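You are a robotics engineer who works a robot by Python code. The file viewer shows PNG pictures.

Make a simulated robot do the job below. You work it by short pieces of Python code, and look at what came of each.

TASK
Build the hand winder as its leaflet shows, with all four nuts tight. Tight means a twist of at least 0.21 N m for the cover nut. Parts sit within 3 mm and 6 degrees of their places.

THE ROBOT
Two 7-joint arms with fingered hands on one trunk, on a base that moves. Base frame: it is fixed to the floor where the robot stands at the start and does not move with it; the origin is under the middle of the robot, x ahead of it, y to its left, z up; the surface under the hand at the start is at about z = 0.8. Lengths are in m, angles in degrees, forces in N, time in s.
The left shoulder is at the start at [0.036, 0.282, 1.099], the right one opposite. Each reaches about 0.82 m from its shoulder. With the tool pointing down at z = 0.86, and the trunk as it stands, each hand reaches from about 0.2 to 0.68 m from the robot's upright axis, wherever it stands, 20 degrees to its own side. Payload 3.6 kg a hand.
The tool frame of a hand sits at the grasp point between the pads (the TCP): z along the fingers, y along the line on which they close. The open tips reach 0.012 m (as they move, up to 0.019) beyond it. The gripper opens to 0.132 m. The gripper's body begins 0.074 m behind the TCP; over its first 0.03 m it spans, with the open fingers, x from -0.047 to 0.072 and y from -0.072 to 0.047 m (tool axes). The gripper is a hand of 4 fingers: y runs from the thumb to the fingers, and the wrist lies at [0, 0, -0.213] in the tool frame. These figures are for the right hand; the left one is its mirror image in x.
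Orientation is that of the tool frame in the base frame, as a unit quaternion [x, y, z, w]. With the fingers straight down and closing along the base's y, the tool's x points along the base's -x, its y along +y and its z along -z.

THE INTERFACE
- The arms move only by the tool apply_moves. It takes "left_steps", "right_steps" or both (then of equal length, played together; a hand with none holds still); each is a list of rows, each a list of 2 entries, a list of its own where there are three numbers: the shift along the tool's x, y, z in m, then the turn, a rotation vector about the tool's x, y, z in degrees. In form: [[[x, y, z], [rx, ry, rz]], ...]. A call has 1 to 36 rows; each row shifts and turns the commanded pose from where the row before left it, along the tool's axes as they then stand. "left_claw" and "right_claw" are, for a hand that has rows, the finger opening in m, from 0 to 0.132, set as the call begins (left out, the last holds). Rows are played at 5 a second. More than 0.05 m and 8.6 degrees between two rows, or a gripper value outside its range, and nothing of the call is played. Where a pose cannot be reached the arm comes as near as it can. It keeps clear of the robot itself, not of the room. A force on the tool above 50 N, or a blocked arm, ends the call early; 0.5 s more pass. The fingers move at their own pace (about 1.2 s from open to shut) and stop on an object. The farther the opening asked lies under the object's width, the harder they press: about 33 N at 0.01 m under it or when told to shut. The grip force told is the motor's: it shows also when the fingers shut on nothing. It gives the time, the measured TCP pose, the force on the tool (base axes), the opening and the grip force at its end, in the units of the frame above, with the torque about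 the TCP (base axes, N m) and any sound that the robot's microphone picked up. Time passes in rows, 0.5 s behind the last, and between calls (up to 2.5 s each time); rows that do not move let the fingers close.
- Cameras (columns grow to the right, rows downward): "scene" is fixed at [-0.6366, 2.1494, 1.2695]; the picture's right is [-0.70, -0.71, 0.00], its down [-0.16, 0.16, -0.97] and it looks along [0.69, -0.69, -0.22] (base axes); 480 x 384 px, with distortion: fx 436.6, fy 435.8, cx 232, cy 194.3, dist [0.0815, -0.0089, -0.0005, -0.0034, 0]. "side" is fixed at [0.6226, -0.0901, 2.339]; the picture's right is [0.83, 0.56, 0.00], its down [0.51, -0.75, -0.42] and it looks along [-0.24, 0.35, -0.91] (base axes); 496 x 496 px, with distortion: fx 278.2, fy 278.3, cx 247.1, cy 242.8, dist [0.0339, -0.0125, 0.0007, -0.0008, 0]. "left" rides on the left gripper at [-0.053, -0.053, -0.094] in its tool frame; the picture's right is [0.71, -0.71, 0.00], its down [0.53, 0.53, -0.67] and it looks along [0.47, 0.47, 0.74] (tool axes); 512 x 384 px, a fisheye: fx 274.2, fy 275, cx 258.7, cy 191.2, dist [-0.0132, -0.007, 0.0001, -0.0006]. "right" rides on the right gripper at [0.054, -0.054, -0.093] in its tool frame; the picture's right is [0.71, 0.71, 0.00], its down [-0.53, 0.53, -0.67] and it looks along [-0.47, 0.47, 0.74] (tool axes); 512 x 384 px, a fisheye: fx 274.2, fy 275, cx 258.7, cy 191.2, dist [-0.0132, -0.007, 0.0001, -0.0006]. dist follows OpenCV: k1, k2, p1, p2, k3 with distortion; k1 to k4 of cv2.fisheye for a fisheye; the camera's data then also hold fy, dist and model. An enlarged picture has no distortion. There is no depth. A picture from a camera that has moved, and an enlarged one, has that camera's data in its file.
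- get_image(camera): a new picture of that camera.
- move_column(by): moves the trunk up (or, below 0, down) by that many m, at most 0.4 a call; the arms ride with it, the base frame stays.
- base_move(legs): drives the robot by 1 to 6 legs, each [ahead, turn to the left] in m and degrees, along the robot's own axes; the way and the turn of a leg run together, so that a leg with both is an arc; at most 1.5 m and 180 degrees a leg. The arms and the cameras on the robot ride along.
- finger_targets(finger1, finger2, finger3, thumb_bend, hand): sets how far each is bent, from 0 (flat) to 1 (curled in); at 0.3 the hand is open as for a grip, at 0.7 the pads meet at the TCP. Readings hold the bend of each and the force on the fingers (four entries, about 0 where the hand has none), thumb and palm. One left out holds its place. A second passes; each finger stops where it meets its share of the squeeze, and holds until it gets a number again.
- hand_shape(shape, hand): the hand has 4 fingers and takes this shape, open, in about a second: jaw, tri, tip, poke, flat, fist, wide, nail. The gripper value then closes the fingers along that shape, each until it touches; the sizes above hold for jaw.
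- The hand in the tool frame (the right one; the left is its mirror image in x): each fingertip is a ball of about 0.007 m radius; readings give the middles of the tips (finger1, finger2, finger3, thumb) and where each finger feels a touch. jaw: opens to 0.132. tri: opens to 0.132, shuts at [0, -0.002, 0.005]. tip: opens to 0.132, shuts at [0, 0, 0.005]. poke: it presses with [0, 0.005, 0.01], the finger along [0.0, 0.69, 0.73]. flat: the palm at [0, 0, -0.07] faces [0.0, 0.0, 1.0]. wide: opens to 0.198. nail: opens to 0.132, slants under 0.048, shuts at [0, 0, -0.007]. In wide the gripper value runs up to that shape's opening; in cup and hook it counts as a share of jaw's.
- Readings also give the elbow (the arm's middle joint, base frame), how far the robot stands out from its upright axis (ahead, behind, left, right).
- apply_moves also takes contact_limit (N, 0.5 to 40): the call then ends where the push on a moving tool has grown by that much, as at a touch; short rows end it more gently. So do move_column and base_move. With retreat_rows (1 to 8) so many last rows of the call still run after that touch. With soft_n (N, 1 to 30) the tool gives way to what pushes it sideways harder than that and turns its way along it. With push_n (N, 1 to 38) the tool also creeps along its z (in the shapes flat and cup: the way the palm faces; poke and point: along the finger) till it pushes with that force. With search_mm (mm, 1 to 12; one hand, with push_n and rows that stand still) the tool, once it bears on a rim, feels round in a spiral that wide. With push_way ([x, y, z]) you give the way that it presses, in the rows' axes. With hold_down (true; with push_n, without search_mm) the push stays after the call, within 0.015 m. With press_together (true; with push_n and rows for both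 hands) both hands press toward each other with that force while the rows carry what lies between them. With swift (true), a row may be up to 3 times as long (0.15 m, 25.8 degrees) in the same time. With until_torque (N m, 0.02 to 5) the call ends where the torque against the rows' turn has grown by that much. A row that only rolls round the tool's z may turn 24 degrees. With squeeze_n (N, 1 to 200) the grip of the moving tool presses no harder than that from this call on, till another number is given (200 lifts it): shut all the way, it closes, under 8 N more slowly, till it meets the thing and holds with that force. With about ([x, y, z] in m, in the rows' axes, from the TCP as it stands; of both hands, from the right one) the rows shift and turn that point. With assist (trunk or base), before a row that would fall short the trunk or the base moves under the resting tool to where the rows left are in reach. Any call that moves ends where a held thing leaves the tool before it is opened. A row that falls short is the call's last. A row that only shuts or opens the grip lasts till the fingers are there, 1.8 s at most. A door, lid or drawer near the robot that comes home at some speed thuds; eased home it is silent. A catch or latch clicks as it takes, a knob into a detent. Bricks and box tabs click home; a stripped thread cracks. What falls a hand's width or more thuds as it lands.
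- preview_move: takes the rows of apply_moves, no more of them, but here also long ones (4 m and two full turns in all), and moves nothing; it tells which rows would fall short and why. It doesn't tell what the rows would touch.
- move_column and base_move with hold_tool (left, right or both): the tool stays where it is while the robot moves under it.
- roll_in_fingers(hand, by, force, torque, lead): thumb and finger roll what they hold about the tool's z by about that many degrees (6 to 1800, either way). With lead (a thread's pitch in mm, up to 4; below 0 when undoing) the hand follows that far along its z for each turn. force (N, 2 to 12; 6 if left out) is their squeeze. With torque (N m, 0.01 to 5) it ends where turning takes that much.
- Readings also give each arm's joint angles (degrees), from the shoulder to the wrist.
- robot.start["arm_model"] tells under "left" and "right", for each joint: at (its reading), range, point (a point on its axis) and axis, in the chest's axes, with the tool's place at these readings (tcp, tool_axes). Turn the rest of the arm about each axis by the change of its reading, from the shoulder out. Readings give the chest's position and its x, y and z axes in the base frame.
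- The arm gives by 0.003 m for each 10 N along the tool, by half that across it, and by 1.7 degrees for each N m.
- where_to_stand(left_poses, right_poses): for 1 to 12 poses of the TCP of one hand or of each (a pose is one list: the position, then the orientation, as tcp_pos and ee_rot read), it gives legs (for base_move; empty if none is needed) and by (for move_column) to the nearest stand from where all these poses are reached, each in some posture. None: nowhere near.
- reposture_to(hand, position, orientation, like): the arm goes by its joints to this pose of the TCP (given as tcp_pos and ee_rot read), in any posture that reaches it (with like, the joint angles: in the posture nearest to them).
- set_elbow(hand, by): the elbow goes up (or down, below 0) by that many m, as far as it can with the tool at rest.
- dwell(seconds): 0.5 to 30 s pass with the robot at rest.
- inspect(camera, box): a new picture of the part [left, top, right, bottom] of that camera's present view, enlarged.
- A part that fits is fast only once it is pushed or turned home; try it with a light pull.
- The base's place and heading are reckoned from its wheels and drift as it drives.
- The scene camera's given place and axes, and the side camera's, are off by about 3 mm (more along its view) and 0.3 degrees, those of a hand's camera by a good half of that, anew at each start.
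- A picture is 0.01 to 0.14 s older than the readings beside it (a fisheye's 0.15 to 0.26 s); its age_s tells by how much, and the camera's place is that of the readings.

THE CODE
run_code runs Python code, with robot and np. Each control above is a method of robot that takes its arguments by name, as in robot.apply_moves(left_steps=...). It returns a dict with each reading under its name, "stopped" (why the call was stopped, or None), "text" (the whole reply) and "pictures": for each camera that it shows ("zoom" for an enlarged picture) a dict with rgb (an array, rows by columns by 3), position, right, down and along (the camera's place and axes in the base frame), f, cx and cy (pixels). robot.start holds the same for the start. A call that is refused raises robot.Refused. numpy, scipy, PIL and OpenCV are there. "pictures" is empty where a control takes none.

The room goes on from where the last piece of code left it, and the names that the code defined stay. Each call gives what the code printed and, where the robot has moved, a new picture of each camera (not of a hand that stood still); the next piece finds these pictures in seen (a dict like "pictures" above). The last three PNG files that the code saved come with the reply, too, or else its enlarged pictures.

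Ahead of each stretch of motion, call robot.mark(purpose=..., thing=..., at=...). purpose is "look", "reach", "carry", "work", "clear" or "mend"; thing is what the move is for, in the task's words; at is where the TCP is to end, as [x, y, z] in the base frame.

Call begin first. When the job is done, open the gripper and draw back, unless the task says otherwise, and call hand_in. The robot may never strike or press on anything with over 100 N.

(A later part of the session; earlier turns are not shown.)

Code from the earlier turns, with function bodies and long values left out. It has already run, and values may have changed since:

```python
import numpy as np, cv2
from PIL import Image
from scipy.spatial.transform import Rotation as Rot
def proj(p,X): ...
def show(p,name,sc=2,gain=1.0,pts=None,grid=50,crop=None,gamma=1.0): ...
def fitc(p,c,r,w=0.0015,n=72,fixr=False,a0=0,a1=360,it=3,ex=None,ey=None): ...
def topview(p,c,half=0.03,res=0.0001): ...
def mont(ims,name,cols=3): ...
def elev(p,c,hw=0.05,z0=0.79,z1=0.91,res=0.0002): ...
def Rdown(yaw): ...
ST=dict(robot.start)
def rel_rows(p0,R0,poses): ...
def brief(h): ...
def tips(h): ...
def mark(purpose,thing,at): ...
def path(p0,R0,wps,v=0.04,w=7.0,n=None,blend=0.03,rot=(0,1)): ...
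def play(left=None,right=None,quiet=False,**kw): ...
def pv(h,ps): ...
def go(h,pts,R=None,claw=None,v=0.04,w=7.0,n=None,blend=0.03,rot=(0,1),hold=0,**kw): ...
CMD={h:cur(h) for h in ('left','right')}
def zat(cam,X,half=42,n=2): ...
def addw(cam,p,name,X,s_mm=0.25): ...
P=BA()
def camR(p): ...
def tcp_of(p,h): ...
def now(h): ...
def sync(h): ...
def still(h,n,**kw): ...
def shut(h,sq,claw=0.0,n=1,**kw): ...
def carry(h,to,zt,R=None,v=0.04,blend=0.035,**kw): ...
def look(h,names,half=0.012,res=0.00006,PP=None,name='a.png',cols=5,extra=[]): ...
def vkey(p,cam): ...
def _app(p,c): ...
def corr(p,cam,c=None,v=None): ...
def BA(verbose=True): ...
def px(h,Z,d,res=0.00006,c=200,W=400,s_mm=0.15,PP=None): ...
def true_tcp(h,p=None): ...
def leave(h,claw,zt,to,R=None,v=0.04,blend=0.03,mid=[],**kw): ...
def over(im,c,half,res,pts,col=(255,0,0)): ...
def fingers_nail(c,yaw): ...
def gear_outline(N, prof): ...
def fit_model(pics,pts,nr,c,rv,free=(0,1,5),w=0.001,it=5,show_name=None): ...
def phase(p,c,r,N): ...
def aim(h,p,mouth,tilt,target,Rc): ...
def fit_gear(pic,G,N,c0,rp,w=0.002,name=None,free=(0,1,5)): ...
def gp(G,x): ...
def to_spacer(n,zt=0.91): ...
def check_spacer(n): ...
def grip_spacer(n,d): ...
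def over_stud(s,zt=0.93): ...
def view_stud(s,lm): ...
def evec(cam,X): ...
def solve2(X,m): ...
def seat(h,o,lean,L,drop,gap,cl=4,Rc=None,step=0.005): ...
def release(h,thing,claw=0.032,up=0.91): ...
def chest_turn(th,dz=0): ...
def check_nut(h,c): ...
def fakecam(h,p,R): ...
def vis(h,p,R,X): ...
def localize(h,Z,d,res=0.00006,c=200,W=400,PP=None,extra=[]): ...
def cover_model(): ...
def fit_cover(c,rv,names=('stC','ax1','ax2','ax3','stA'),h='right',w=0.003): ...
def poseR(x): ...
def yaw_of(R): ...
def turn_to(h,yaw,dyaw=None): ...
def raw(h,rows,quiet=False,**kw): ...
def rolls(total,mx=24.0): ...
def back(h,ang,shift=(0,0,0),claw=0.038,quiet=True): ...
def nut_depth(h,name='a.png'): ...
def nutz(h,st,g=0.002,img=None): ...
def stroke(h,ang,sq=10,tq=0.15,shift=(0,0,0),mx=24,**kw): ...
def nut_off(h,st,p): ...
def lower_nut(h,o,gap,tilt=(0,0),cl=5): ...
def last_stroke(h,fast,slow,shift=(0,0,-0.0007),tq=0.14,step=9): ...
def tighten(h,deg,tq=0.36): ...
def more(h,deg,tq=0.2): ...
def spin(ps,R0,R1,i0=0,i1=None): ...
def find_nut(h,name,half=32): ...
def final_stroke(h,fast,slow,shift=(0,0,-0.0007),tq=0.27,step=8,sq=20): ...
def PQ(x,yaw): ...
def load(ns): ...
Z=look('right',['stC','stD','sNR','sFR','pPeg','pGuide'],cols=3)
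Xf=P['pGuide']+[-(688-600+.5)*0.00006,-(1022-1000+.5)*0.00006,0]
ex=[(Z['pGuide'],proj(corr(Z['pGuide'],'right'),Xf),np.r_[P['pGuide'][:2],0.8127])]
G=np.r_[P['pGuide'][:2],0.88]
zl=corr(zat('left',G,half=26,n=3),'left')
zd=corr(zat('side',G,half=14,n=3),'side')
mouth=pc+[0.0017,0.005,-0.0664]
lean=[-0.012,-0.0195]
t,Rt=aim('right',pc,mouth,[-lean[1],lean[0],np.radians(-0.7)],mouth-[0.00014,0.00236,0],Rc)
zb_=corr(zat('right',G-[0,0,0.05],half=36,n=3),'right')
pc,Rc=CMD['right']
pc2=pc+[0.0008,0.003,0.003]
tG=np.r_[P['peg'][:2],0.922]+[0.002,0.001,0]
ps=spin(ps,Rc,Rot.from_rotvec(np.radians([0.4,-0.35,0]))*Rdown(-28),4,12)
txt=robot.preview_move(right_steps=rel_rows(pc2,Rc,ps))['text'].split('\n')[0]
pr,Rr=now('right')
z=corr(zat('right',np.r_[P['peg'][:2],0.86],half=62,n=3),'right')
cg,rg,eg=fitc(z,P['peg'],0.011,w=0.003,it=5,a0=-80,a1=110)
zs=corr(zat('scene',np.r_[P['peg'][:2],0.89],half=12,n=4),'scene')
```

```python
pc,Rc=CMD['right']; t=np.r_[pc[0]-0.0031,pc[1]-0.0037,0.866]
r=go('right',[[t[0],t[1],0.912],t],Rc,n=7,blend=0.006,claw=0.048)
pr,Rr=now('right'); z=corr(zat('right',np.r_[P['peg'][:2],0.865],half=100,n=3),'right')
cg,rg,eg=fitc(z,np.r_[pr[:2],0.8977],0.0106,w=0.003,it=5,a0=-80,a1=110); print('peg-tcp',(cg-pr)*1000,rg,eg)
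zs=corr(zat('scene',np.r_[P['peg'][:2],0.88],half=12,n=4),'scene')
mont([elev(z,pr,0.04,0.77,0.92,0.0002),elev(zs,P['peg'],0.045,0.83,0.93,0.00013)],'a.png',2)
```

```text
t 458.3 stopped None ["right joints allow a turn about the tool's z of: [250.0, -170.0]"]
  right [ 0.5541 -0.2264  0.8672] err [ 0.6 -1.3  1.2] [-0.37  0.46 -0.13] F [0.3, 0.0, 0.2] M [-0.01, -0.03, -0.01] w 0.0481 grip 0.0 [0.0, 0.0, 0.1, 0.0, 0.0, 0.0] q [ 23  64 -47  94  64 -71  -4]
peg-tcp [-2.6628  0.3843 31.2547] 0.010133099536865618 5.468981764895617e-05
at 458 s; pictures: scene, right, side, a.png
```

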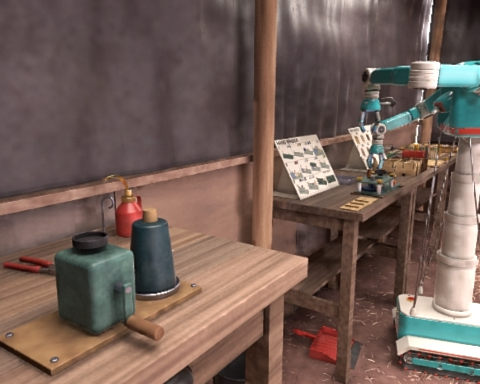

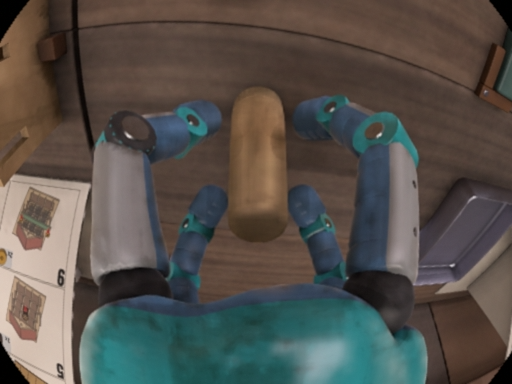

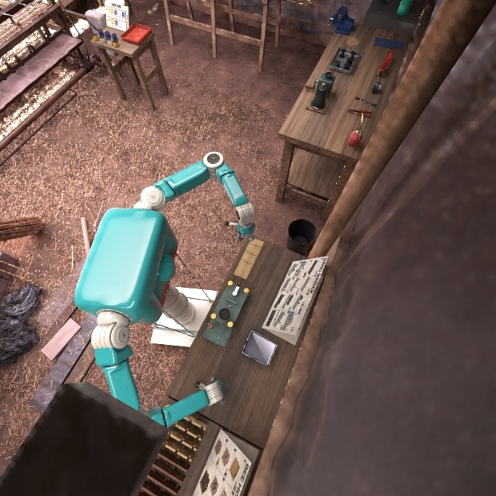

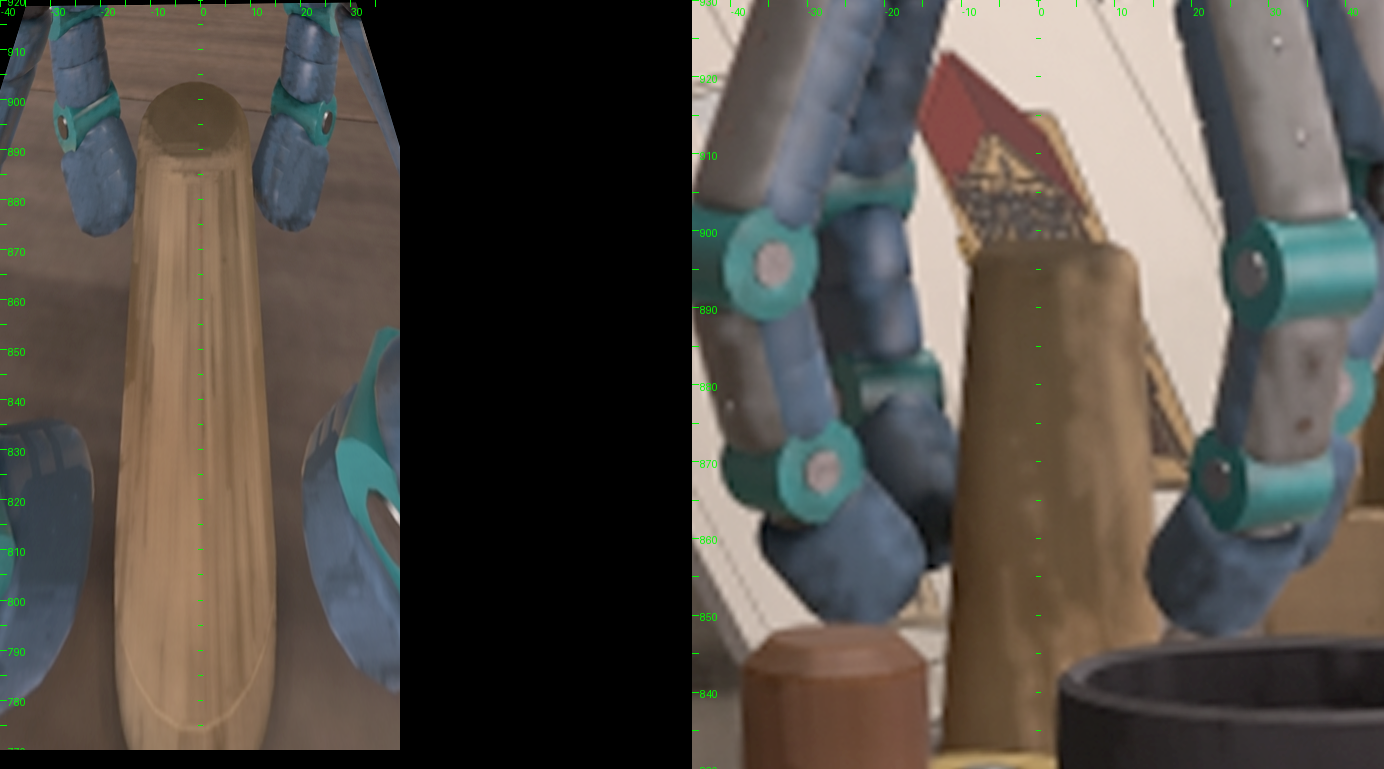

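```python
pc,Rc=CMD['right']; t=pc+[0.0011,0.0005,0]
r=play(right=[(t,Rc)]*5,right_claw=0.0,squeeze_n=12); tips('right')
pr,Rr=now('right'); z=corr(zat('right',np.r_[P['peg'][:2],0.865],half=100,n=3),'right')
zs=corr(zat('scene',np.r_[P['peg'][:2],0.88],half=12,n=4),'scene')
mont([elev(z,pr,0.04,0.76,0.92,0.0002),elev(zs,P['peg'],0.045,0.83,0.93,0.00013)],'a.png',2)
```

```text
t 459.7 stopped None ['left_mean force: [-0.07, -0.17, 0.0]', 'right_mean force: [0.16, -0.02, 0.32]', 'right_touch: [[0.013, -0.0005, 0.0063], [-0.0001, 0.0121, 0.0059], [-0.0126, -0.0004, 0.0058], -]', "right joints allow a turn about the tool's z of: [250.0, -170.0]"]
  right [ 0.5544 -0.2252  0.8674] err [-0.2 -0.6  1.4] [-0.26  0.43 -0.13] F [-0.5, -0.1, 0.5] M [-0.02, -0.01, -0.02] w 0.0244 grip 7.9 [1.6, 0.6, 1.1, 0.0, 0.3, 0.0] q [ 24  64 -47  94  64 -71  -4]
  tips [[17.7, -0.4, 6.3], [-0.1, 19.2, 5.4], [-19.3, 0.3, 5.1], [-0.3, -19.4, 5.2]]
at 460 s; pictures: scene, right, side, a.png
```

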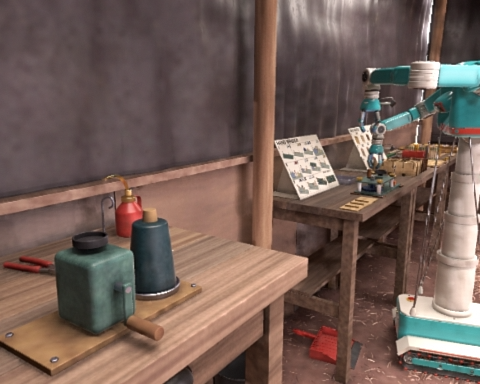

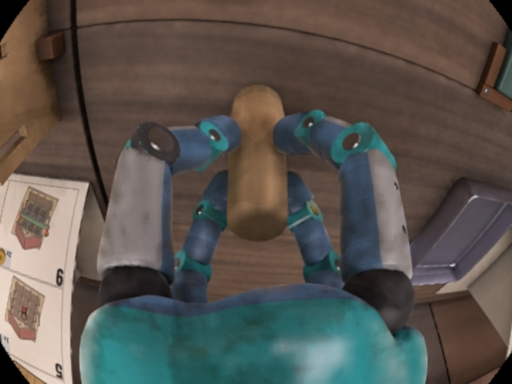

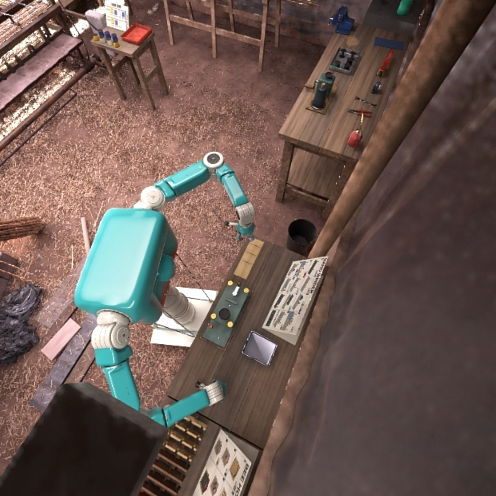

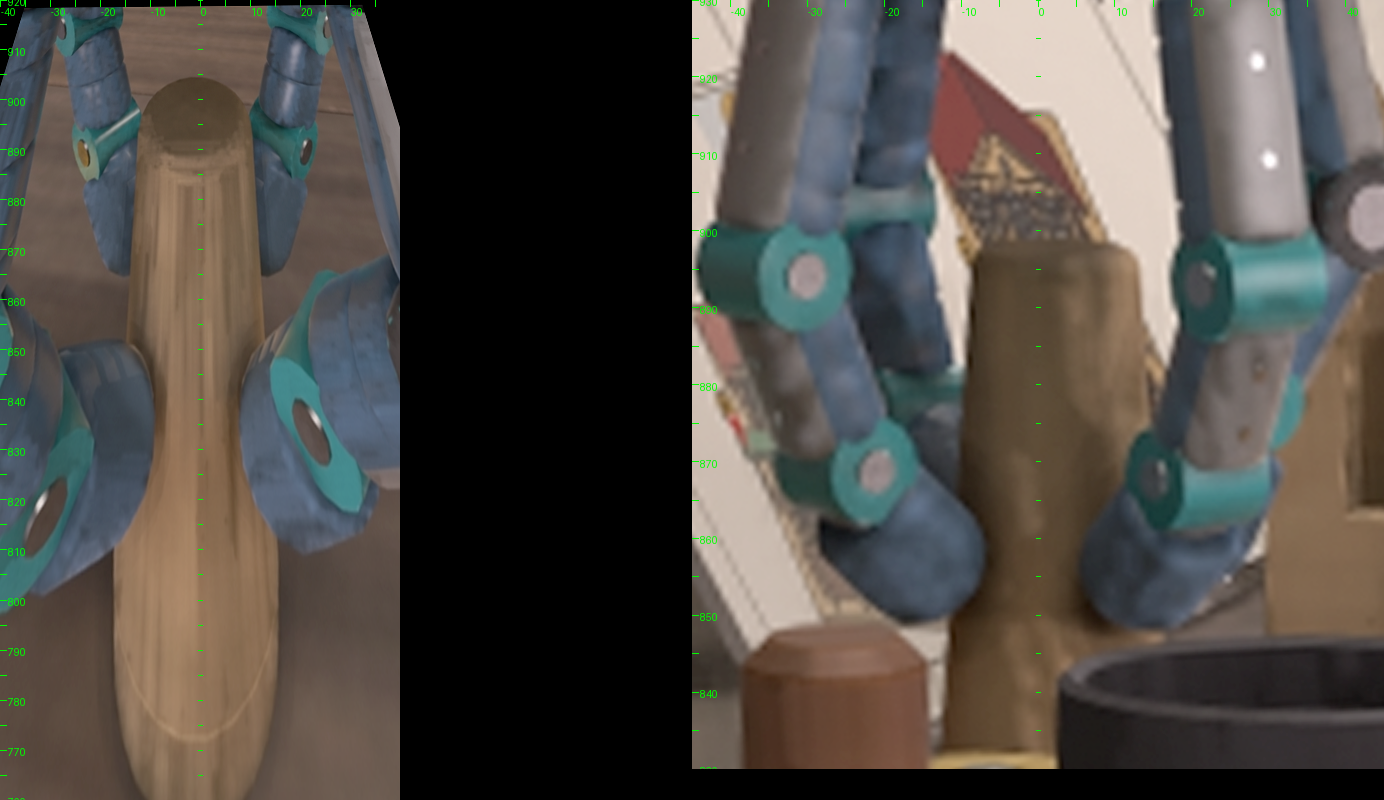

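```python
pc,Rc=CMD['right']
r=still('right',1,quiet=True); print(ST['right_finger forces'])
assert min(np.array(ST['right_finger forces'])[[0,1,2,4]])>4
tP=np.r_[P['pPeg'][:2],0.9015]+[0.0007,0,0]
names=['stC','stD','sNR','sFR','ax2','stB']
print(dict(zip(names,vis('right',tP,Rc,np.array([P[n] for n in names])).round().astype(int).tolist())))
ps=path(pc,Rc,([[pc[0],pc[1],0.908],[tP[0],tP[1],0.909],tP],Rc),n=11,blend=0.025)
mark('carry','peg',tP)
r=play(right=ps); tips('right')
Z=look('right',['stC','stD','sNR','sFR','ax2','pPeg'],cols=3)
```

```text
[6.7, 8.0, 8.1, 0.0, 8.0, 0.0]
{'stC': 0, 'stD': 59, 'sNR': 0, 'sFR': 0, 'ax2': 27, 'stB': 0}
t 462.8 stopped None ['right_touch: [[0.0125, -0.0004, 0.0048], [0.0007, 0.0128, 0.0049], [-0.0135, 0.0003, 0.0045], [-0.0002, -0.0133, 0.0043]]', "right joints allow a turn about the tool's z of: [170.0, -250.0]"]
  right [ 0.4124 -0.0387  0.903 ] err [-0.   0.3  1.5] [-0.4   0.35 -0.13] F [-0.2, 0.2, -0.7] M [0.0, 0.03, 0.0] w 0.0225 grip 8.6 [6.4, 8.1, 7.6, 0.0, 8.3, 0.0] q [ 33  42 -56 112  50 -92  31]
  tips [[17.6, 0.4, 5.1], [-0.2, 16.4, 4.7], [-17.3, -0.2, 4.7], [-0.5, -17.7, 5.2]]
at 463 s; pictures: scene, right, side, a.png
```

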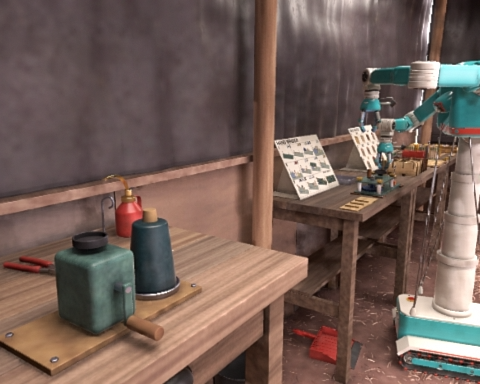

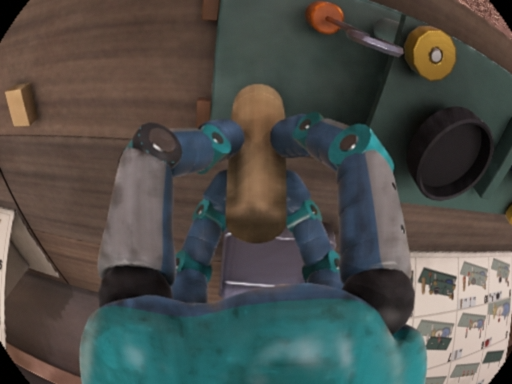

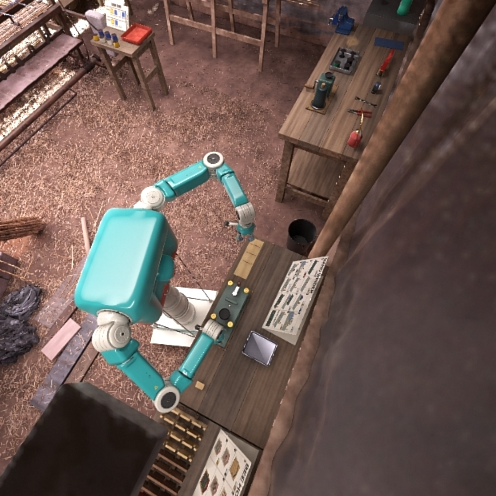

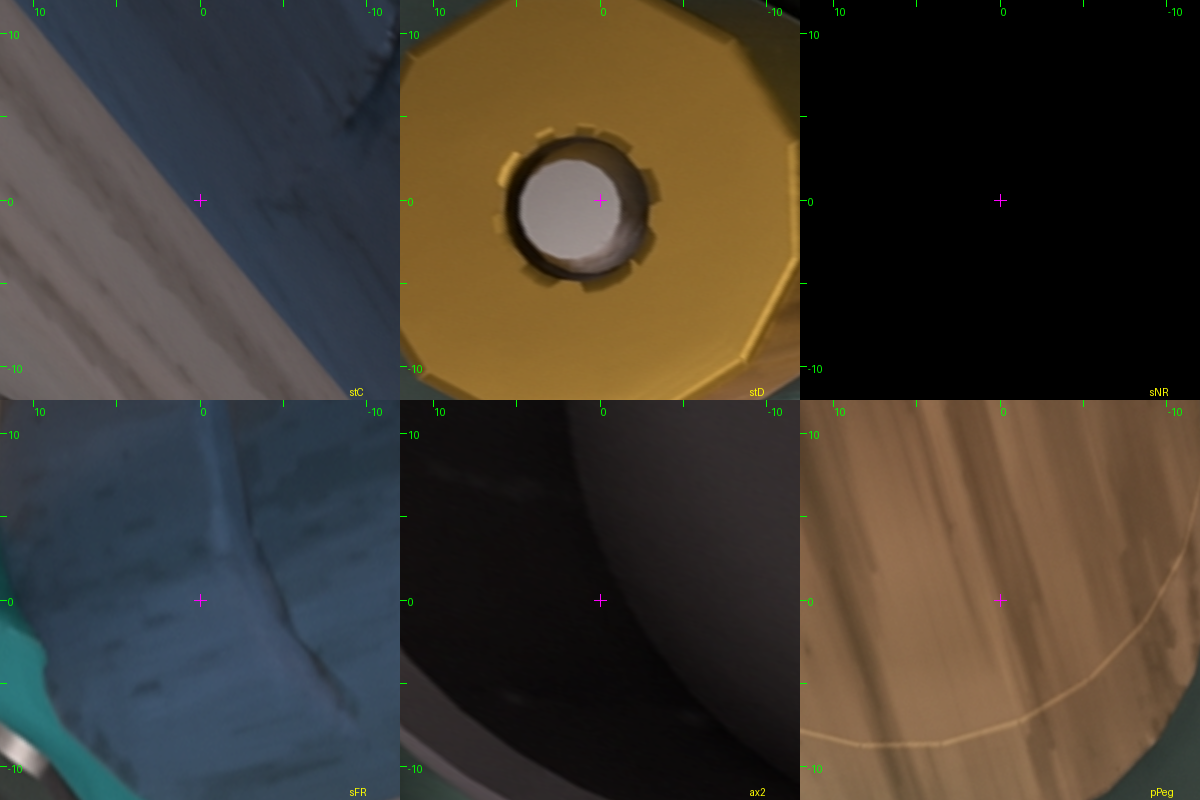

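```python
P['gTop']=np.r_[P['pGuide'][:2],0.8333]
Z2=look('right',['gTop'],cols=1,name='b.png'); Z.update(Z2)
cg,rg,eg=fitc(corr(Z['gTop'],'right'),P['gTop'],0.0096,w=0.003,it=5,a0=150,a1=400); print((cg-P['gTop'])*1000,rg,eg)
```

```text
[-0.5457  1.7827  0.    ] 0.009926765543266363 4.768153035020552e-05
at 463 s; pictures: b.png
```

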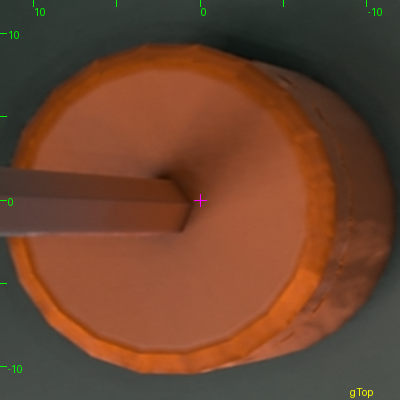

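```python
p,R=localize('right',Z,{'stD':(570,209),'gTop':(167,208)})
G=np.r_[P['pPeg'][:2],0.88]
z=corr(zat('right',G+[0,0,0.012],half=100,n=3),'right')
zs=corr(zat('scene',G+[0,0,0.005],half=14,n=4),'scene'); zl=corr(zat('left',G-[0,0,0.01],half=30,n=3),'left'); zd=corr(zat('side',G,half=14,n=3),'side')
for c in ('right','scene','left','side'): print(c,evec(c,G))
mont([elev(q,G,0.025,0.785,0.945,0.00016) for q in (z,zs,zl,zd)],'a.png',4)
```

```text
res mm [ 0.02  0.04 -0.05 -0.05] tcp [ 0.4116 -0.0388  0.9036] err [-0.8  0.1  2.1] [-0.51  0.46 -0.14]
right [ 0.2694 -0.963 ]
scene [-0.9016 -0.4326]
left [-0.9    -0.4358]
side [0.2408 0.9706]
at 463 s; pictures: a.png
```

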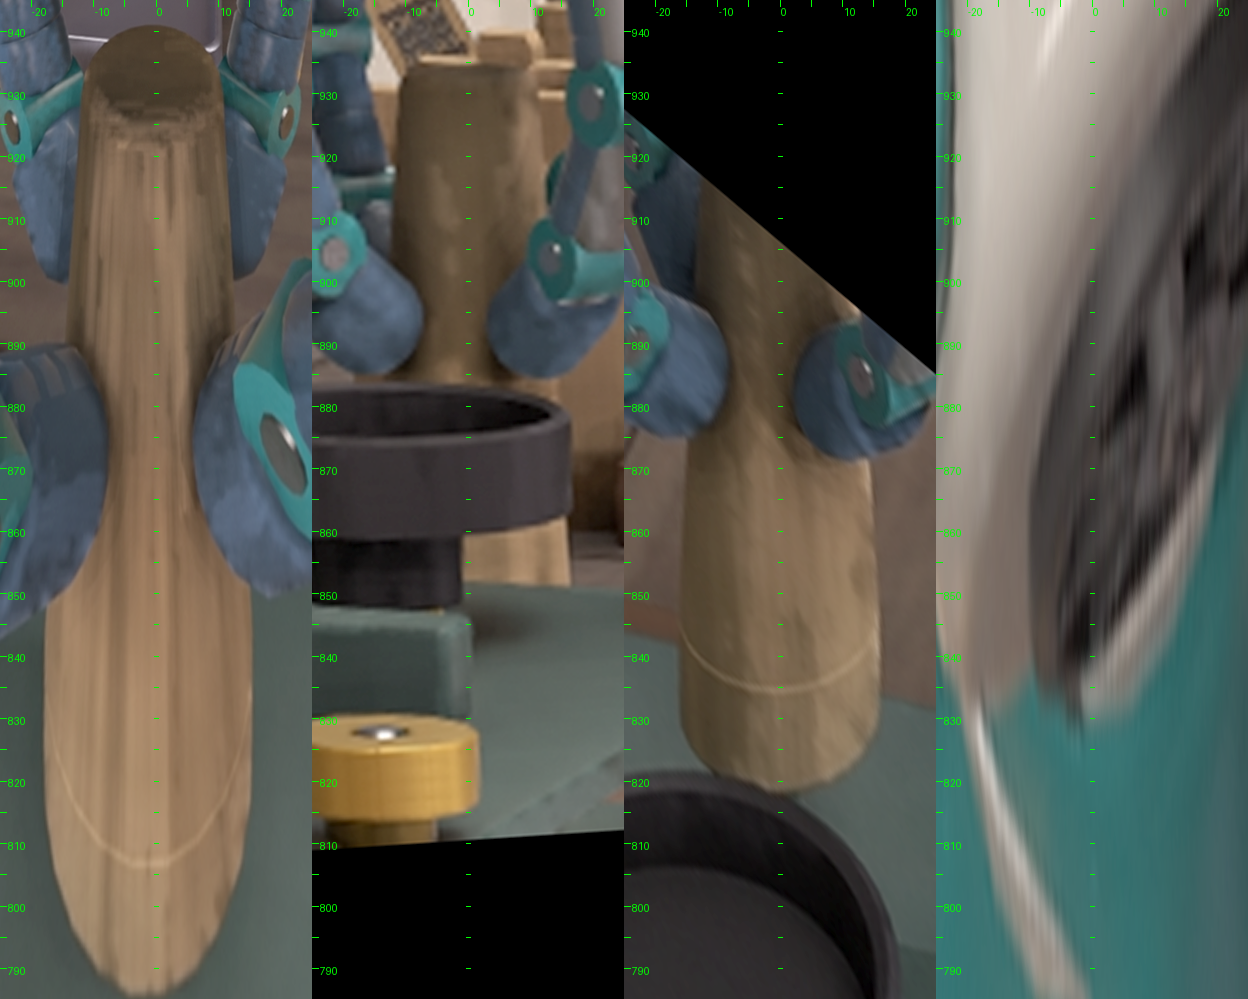

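```python
pc,Rc=CMD['right']; mouth=pc+[-0.0008,0.0009,-0.068]; lean=[0.005,-0.004]
t,Rt=aim('right',pc,mouth,[-lean[1],lean[0],0],mouth-[-0.0009,0.0011,0],Rc); print((t-pc)*1000)
ps=[(t-[0,0,d],Rt) for d in (0.004,0.0075,0.01,0.0125,0.015,0.018,0.0205,0.0225,0.0245,0.026)]
mark('carry','peg',t-[0,0,0.023])
r=play(right=ps,contact_limit=7); tips('right'); print(now('right')[0])
zs=corr(zat('scene',G-[0,0,0.005],half=14,n=4),'scene'); zl=corr(zat('left',G-[0,0,0.01],half=30,n=3),'left'); z=corr(zat('right',G-[0,0,0.01],half=100,n=3),'right')
mont([elev(q,G,0.025,0.76,0.93,0.00016) for q in (z,zs,zl)],'a.png',3)
```

```text
[ 0.56   -0.828   0.0062]
t 464.9 stopped stopped in row 8 (right hand): the force on the tool changed by as much as was asked; the commanded pose now lies on the row's line, as far along as the tool got ['right_touch: [[0.0142, -0.0006, 0.0048], [0.0002, 0.0131, 0.0054], [-0.013, 0.0005, 0.0049], [-0.0003, -0.0137, 0.0045]]', "right joints allow a turn about the tool's z of: [200.0, -250.0]", "stopped in row 8 (right hand): the force on the tool changed by as much as was asked; the commanded pose now lies on the row's line, as far along as the tool got"]
  right [ 0.4136 -0.0399  0.8858] err [0. 0. 0.] [-0.34 -0.03 -0.02] F [-0.1, 1.0, 0.1] M [-0.02, 0.0, 0.01] w 0.0223 grip 12.2 [9.3, 12.1, 11.5, 0.1, 11.2, 0.0] q [ 32  41 -57 110  48 -90  31]
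  tips [[17.6, 0.4, 5.1], [-0.2, 16.4, 4.7], [-17.3, -0.2, 4.7], [-0.6, -17.3, 4.7]]
[ 0.413  -0.0395  0.8863]
at 465 s; pictures: scene, right, side, a.png
```

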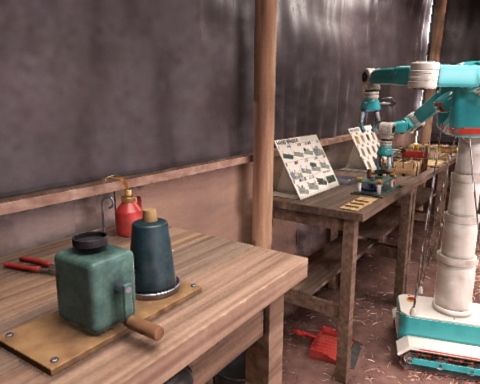

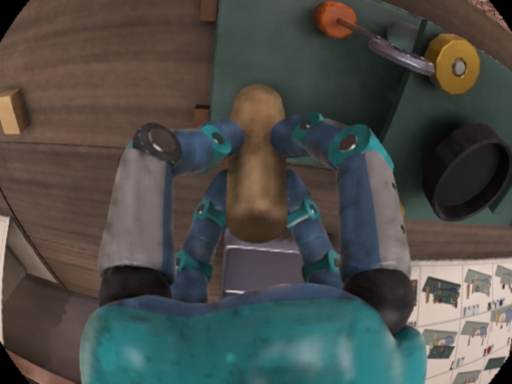

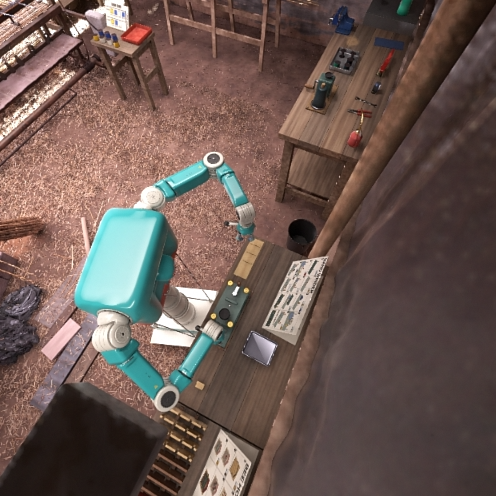

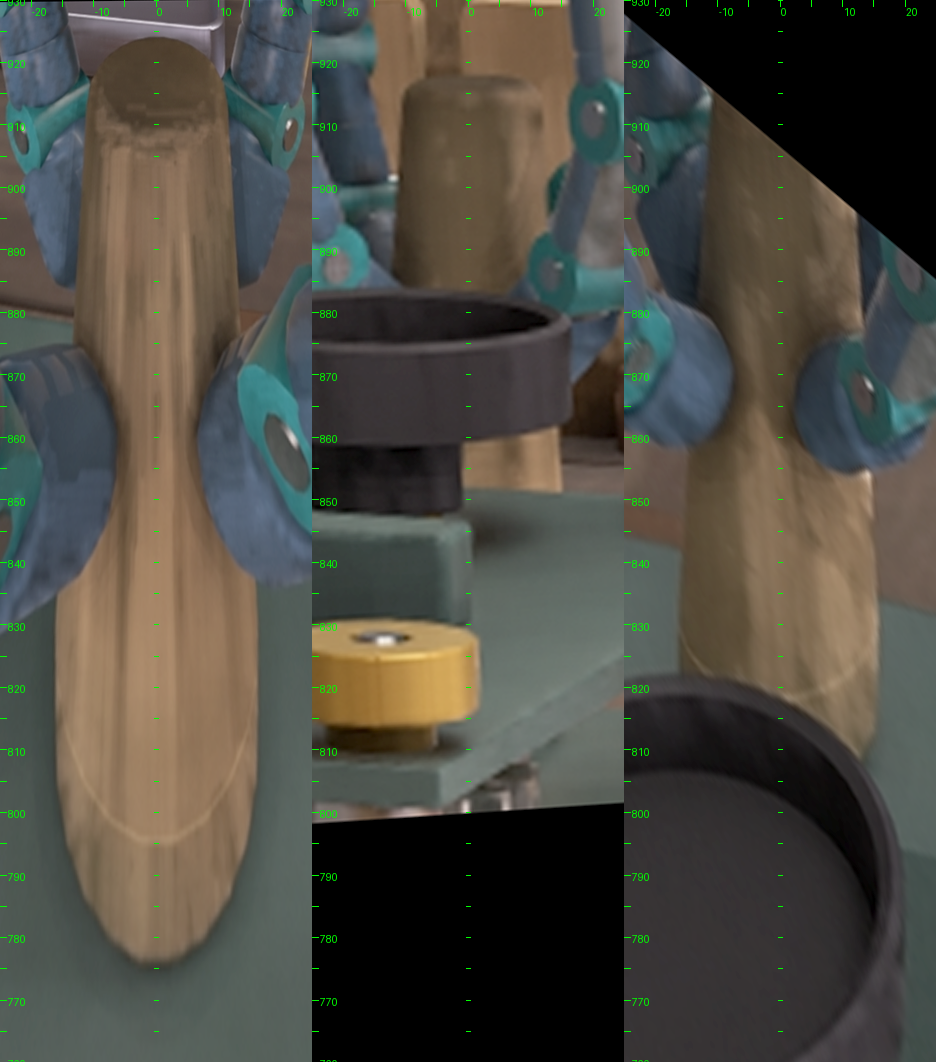

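```python
pc,Rc=CMD['right']
mark('work','peg',pc-[0,0,0.0055])
ps=[(pc-[0,0,d],Rc) for d in (0.002,0.004,0.0055,0.007,0.0085,0.01)]
r=play(right=ps,contact_limit=16,squeeze_n=16); tips('right'); print(now('right')[0])
zs=corr(zat('scene',G-[0,0,0.005],half=14,n=4),'scene'); z=corr(zat('right',G-[0,0,0.01],half=100,n=3),'right')
mont([elev(q,G,0.025,0.76,0.93,0.00016) for q in (z,zs)],'a.png',3)
```

```text
t 466.6 stopped None ['right_touch: [[0.0146, 0.0001, 0.0051], [-0.0005, 0.0134, 0.0048], [-0.0127, 0.0005, 0.0058], [0.0003, -0.0141, 0.0054]]', "right joints allow a turn about the tool's z of: [200.0, -250.0]", 'heard: snap']
  right [ 0.4137 -0.0395  0.881 ] err [0.1 0.4 5.2] [-0.12 -0.09  0.09] F [0.0, -2.3, 10.1] M [-0.04, 0.02, 0.02] w 0.0226 grip 15.9 [13.9, 17.3, 17.0, 0.1, 18.9, 0.0] q [ 32  41 -57 109  47 -89  30]
  tips [[16.2, -0.1, 4.0], [0.0, 16.9, 5.5], [-15.3, -0.1, 4.7], [-0.6, -17.3, 4.7]]
[ 0.4137 -0.0392  0.8798]
at 467 s; pictures: scene, right, side, a.png
```

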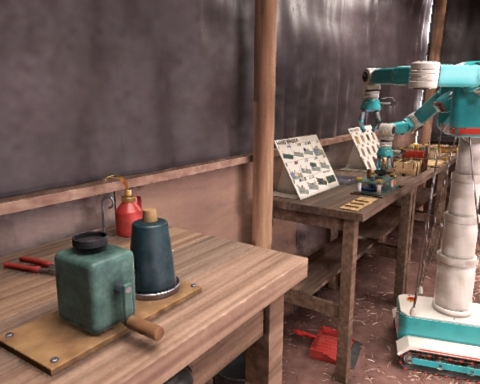

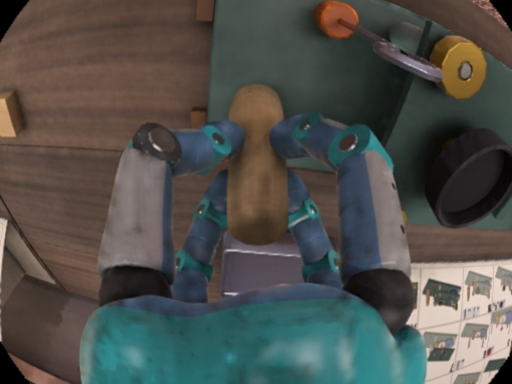

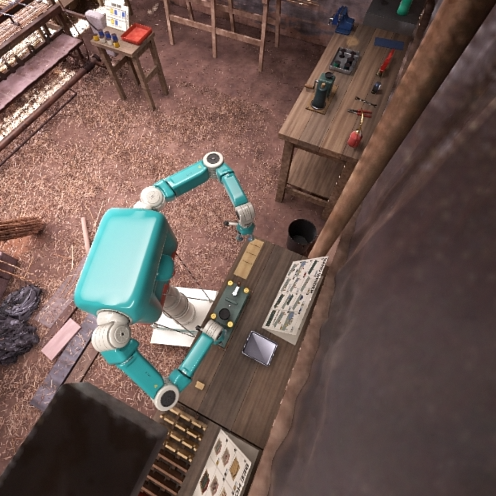

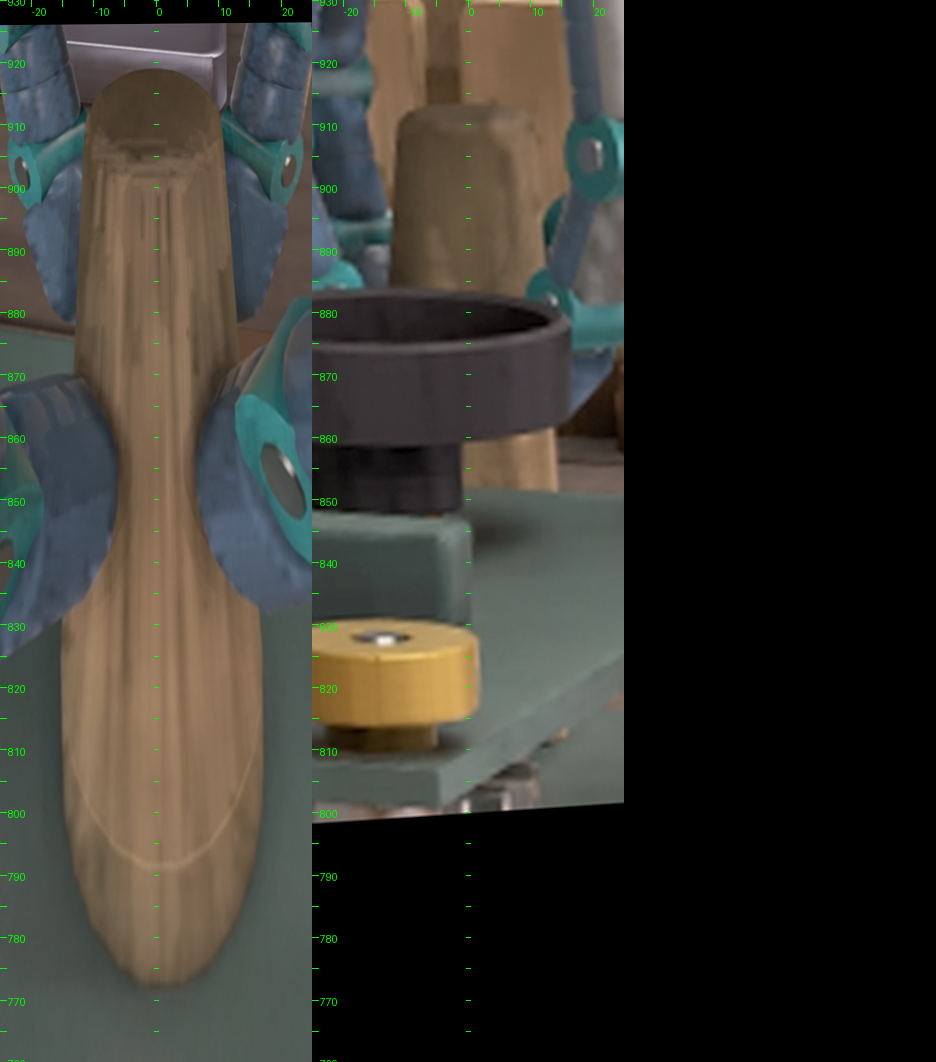

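```python
pc,Rc=CMD['right']
tE=np.array([0.46,-0.17,1.01])
mark('clear','peg',tE)
pc2=pc+[0,0,0.005]
ps=[(pc2,Rc)]+path(pc2,Rc,([[pc[0],pc[1],0.965],tE],Rc),n=9,blend=0.02)
txt=robot.preview_move(right_steps=rel_rows(pc,Rc,ps))['text'].split('\n')[0]; print(txt); assert txt.startswith('every')
r=play(right=ps,right_claw=0.05)
C0=np.array([0.372,0.09,0.87])
zd=corr(zat('side',C0,half=42,n=4),'side'); zs=corr(zat('scene',C0,half=24,n=4),'scene')
mont([topview(zd,np.array([0.372,0.09,0.885]),0.2,0.0004)],'a.png',1); show(zs,'b.png',2,gamma=0.7,grid=0)
zl=zat('left',C0,half=75,n=3); show(zl,'c.png',2,gamma=0.7,grid=0)
```

```text
every row is in reach
t 469.0 stopped None ["right joints allow a turn about the tool's z of: [160.0, -200.0]"]
  right [ 0.4606 -0.1681  1.011 ] err [0.6 1.9 1. ] [-0.31  0.08 -0.02] F [0.0, 0.2, -0.4] M [-0.03, 0.02, 0.01] w 0.051 grip 0.1 [0.0, 0.1, 0.1, 0.0, 0.1, 0.1] q [ 26  70 -36 128  70 -92  22]
at 469 s; pictures: scene, right, side, a.png, b.png, c.png
```

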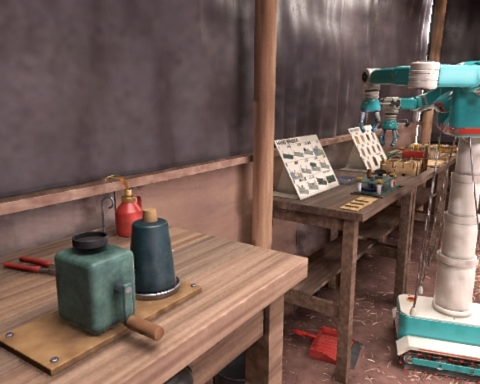

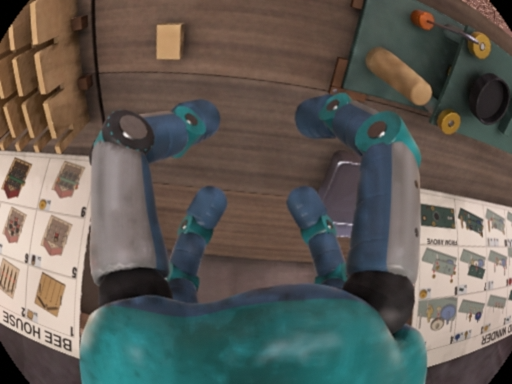

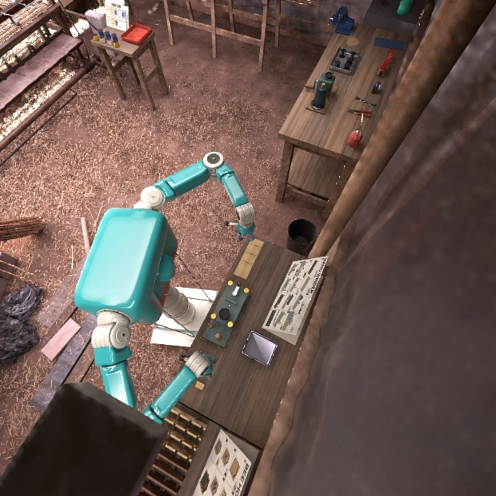

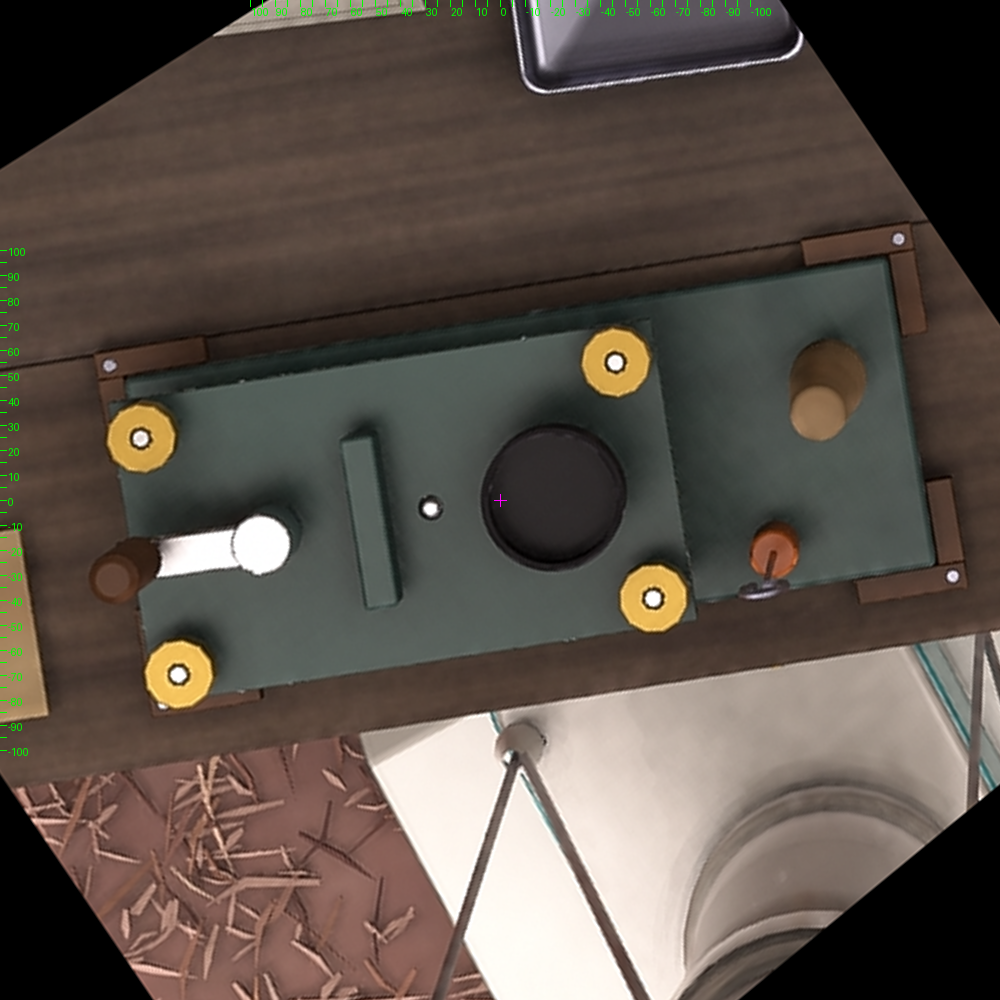

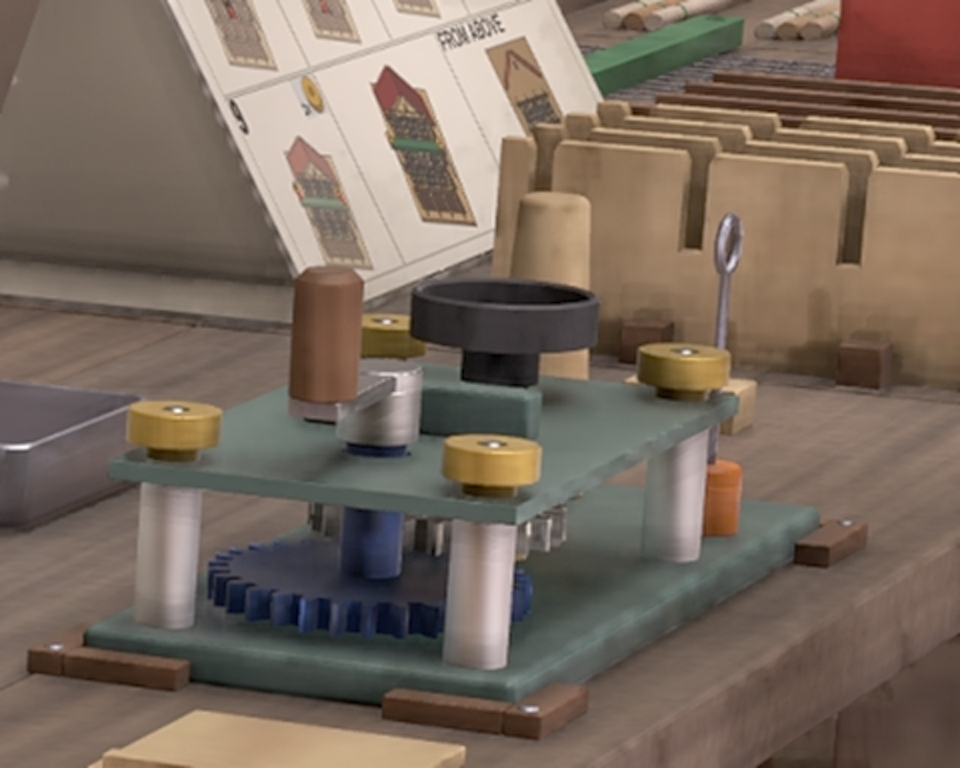

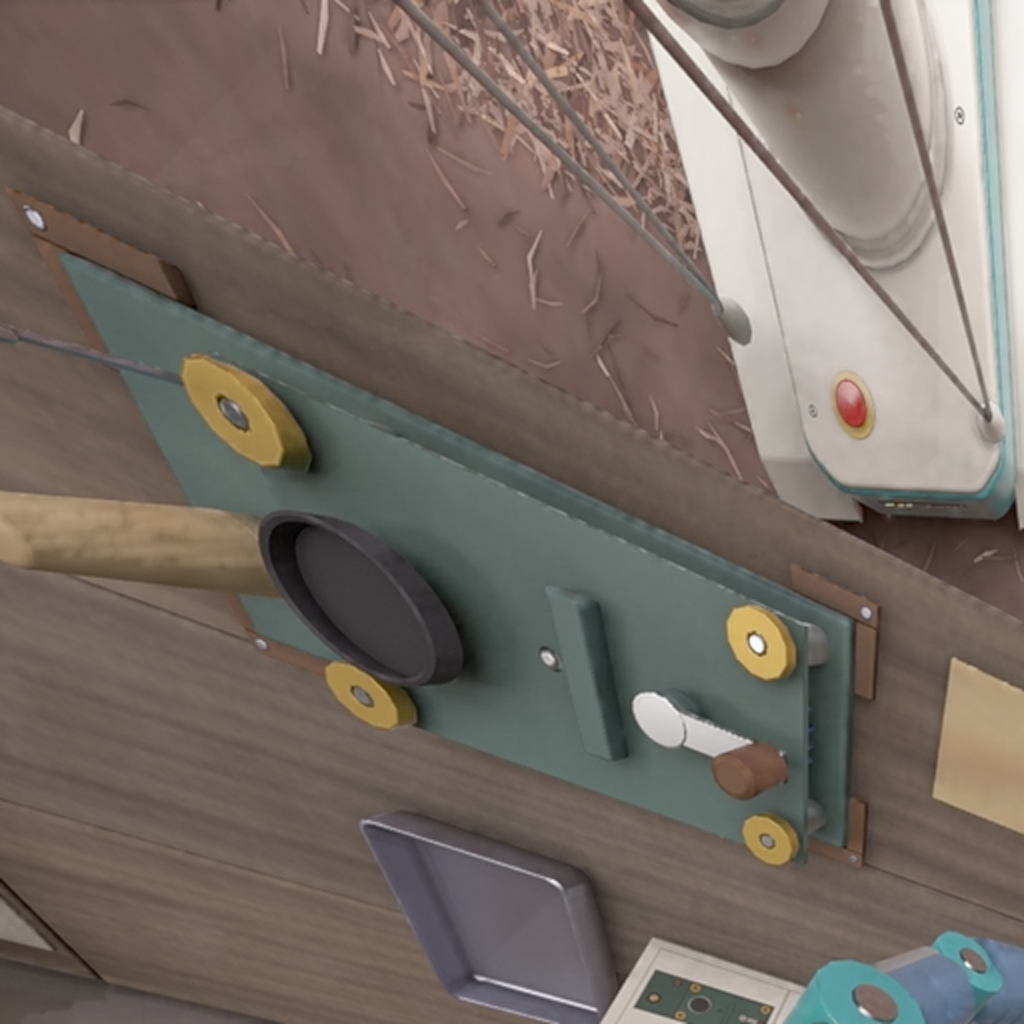

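```python
Gg=np.r_[P['pGuide'][:2],0.865]; Gp=np.r_[P['pPeg'][:2],0.865]
ims=[elev(corr(zat('scene',Gg,half=14,n=4),'scene'),Gg,0.02,0.80,0.93,0.00018),elev(corr(zat('right',Gg,half=50,n=3),'right'),Gg,0.02,0.80,0.93,0.00018),
     elev(corr(zat('right',Gp,half=50,n=3),'right'),Gp,0.025,0.79,0.93,0.00018),elev(corr(zat('scene',P['blueT'],half=14,n=4),'scene'),P['blueT'],0.045,0.80,0.93,0.00018)]
w=sum(i.width for i in ims); o=Image.new('RGB',(w,max(i.height for i in ims))); x=0
for i in ims: o.paste(i,(x,0)); x+=i.width
o.save('a.png')
s0=np.asarray(robot.start['pictures']['side']['rgb']); s1=np.asarray(robot.get_image(camera='side')['pictures']['side']['rgb'])
Image.fromarray(np.hstack([cv2.resize(s[230:496,130:340],None,fx=3.2,fy=3.2,interpolation=cv2.INTER_CUBIC) for s in (s0,s1)])).save('b.png')
```

```text
at 469 s; pictures: a.png, b.png
```

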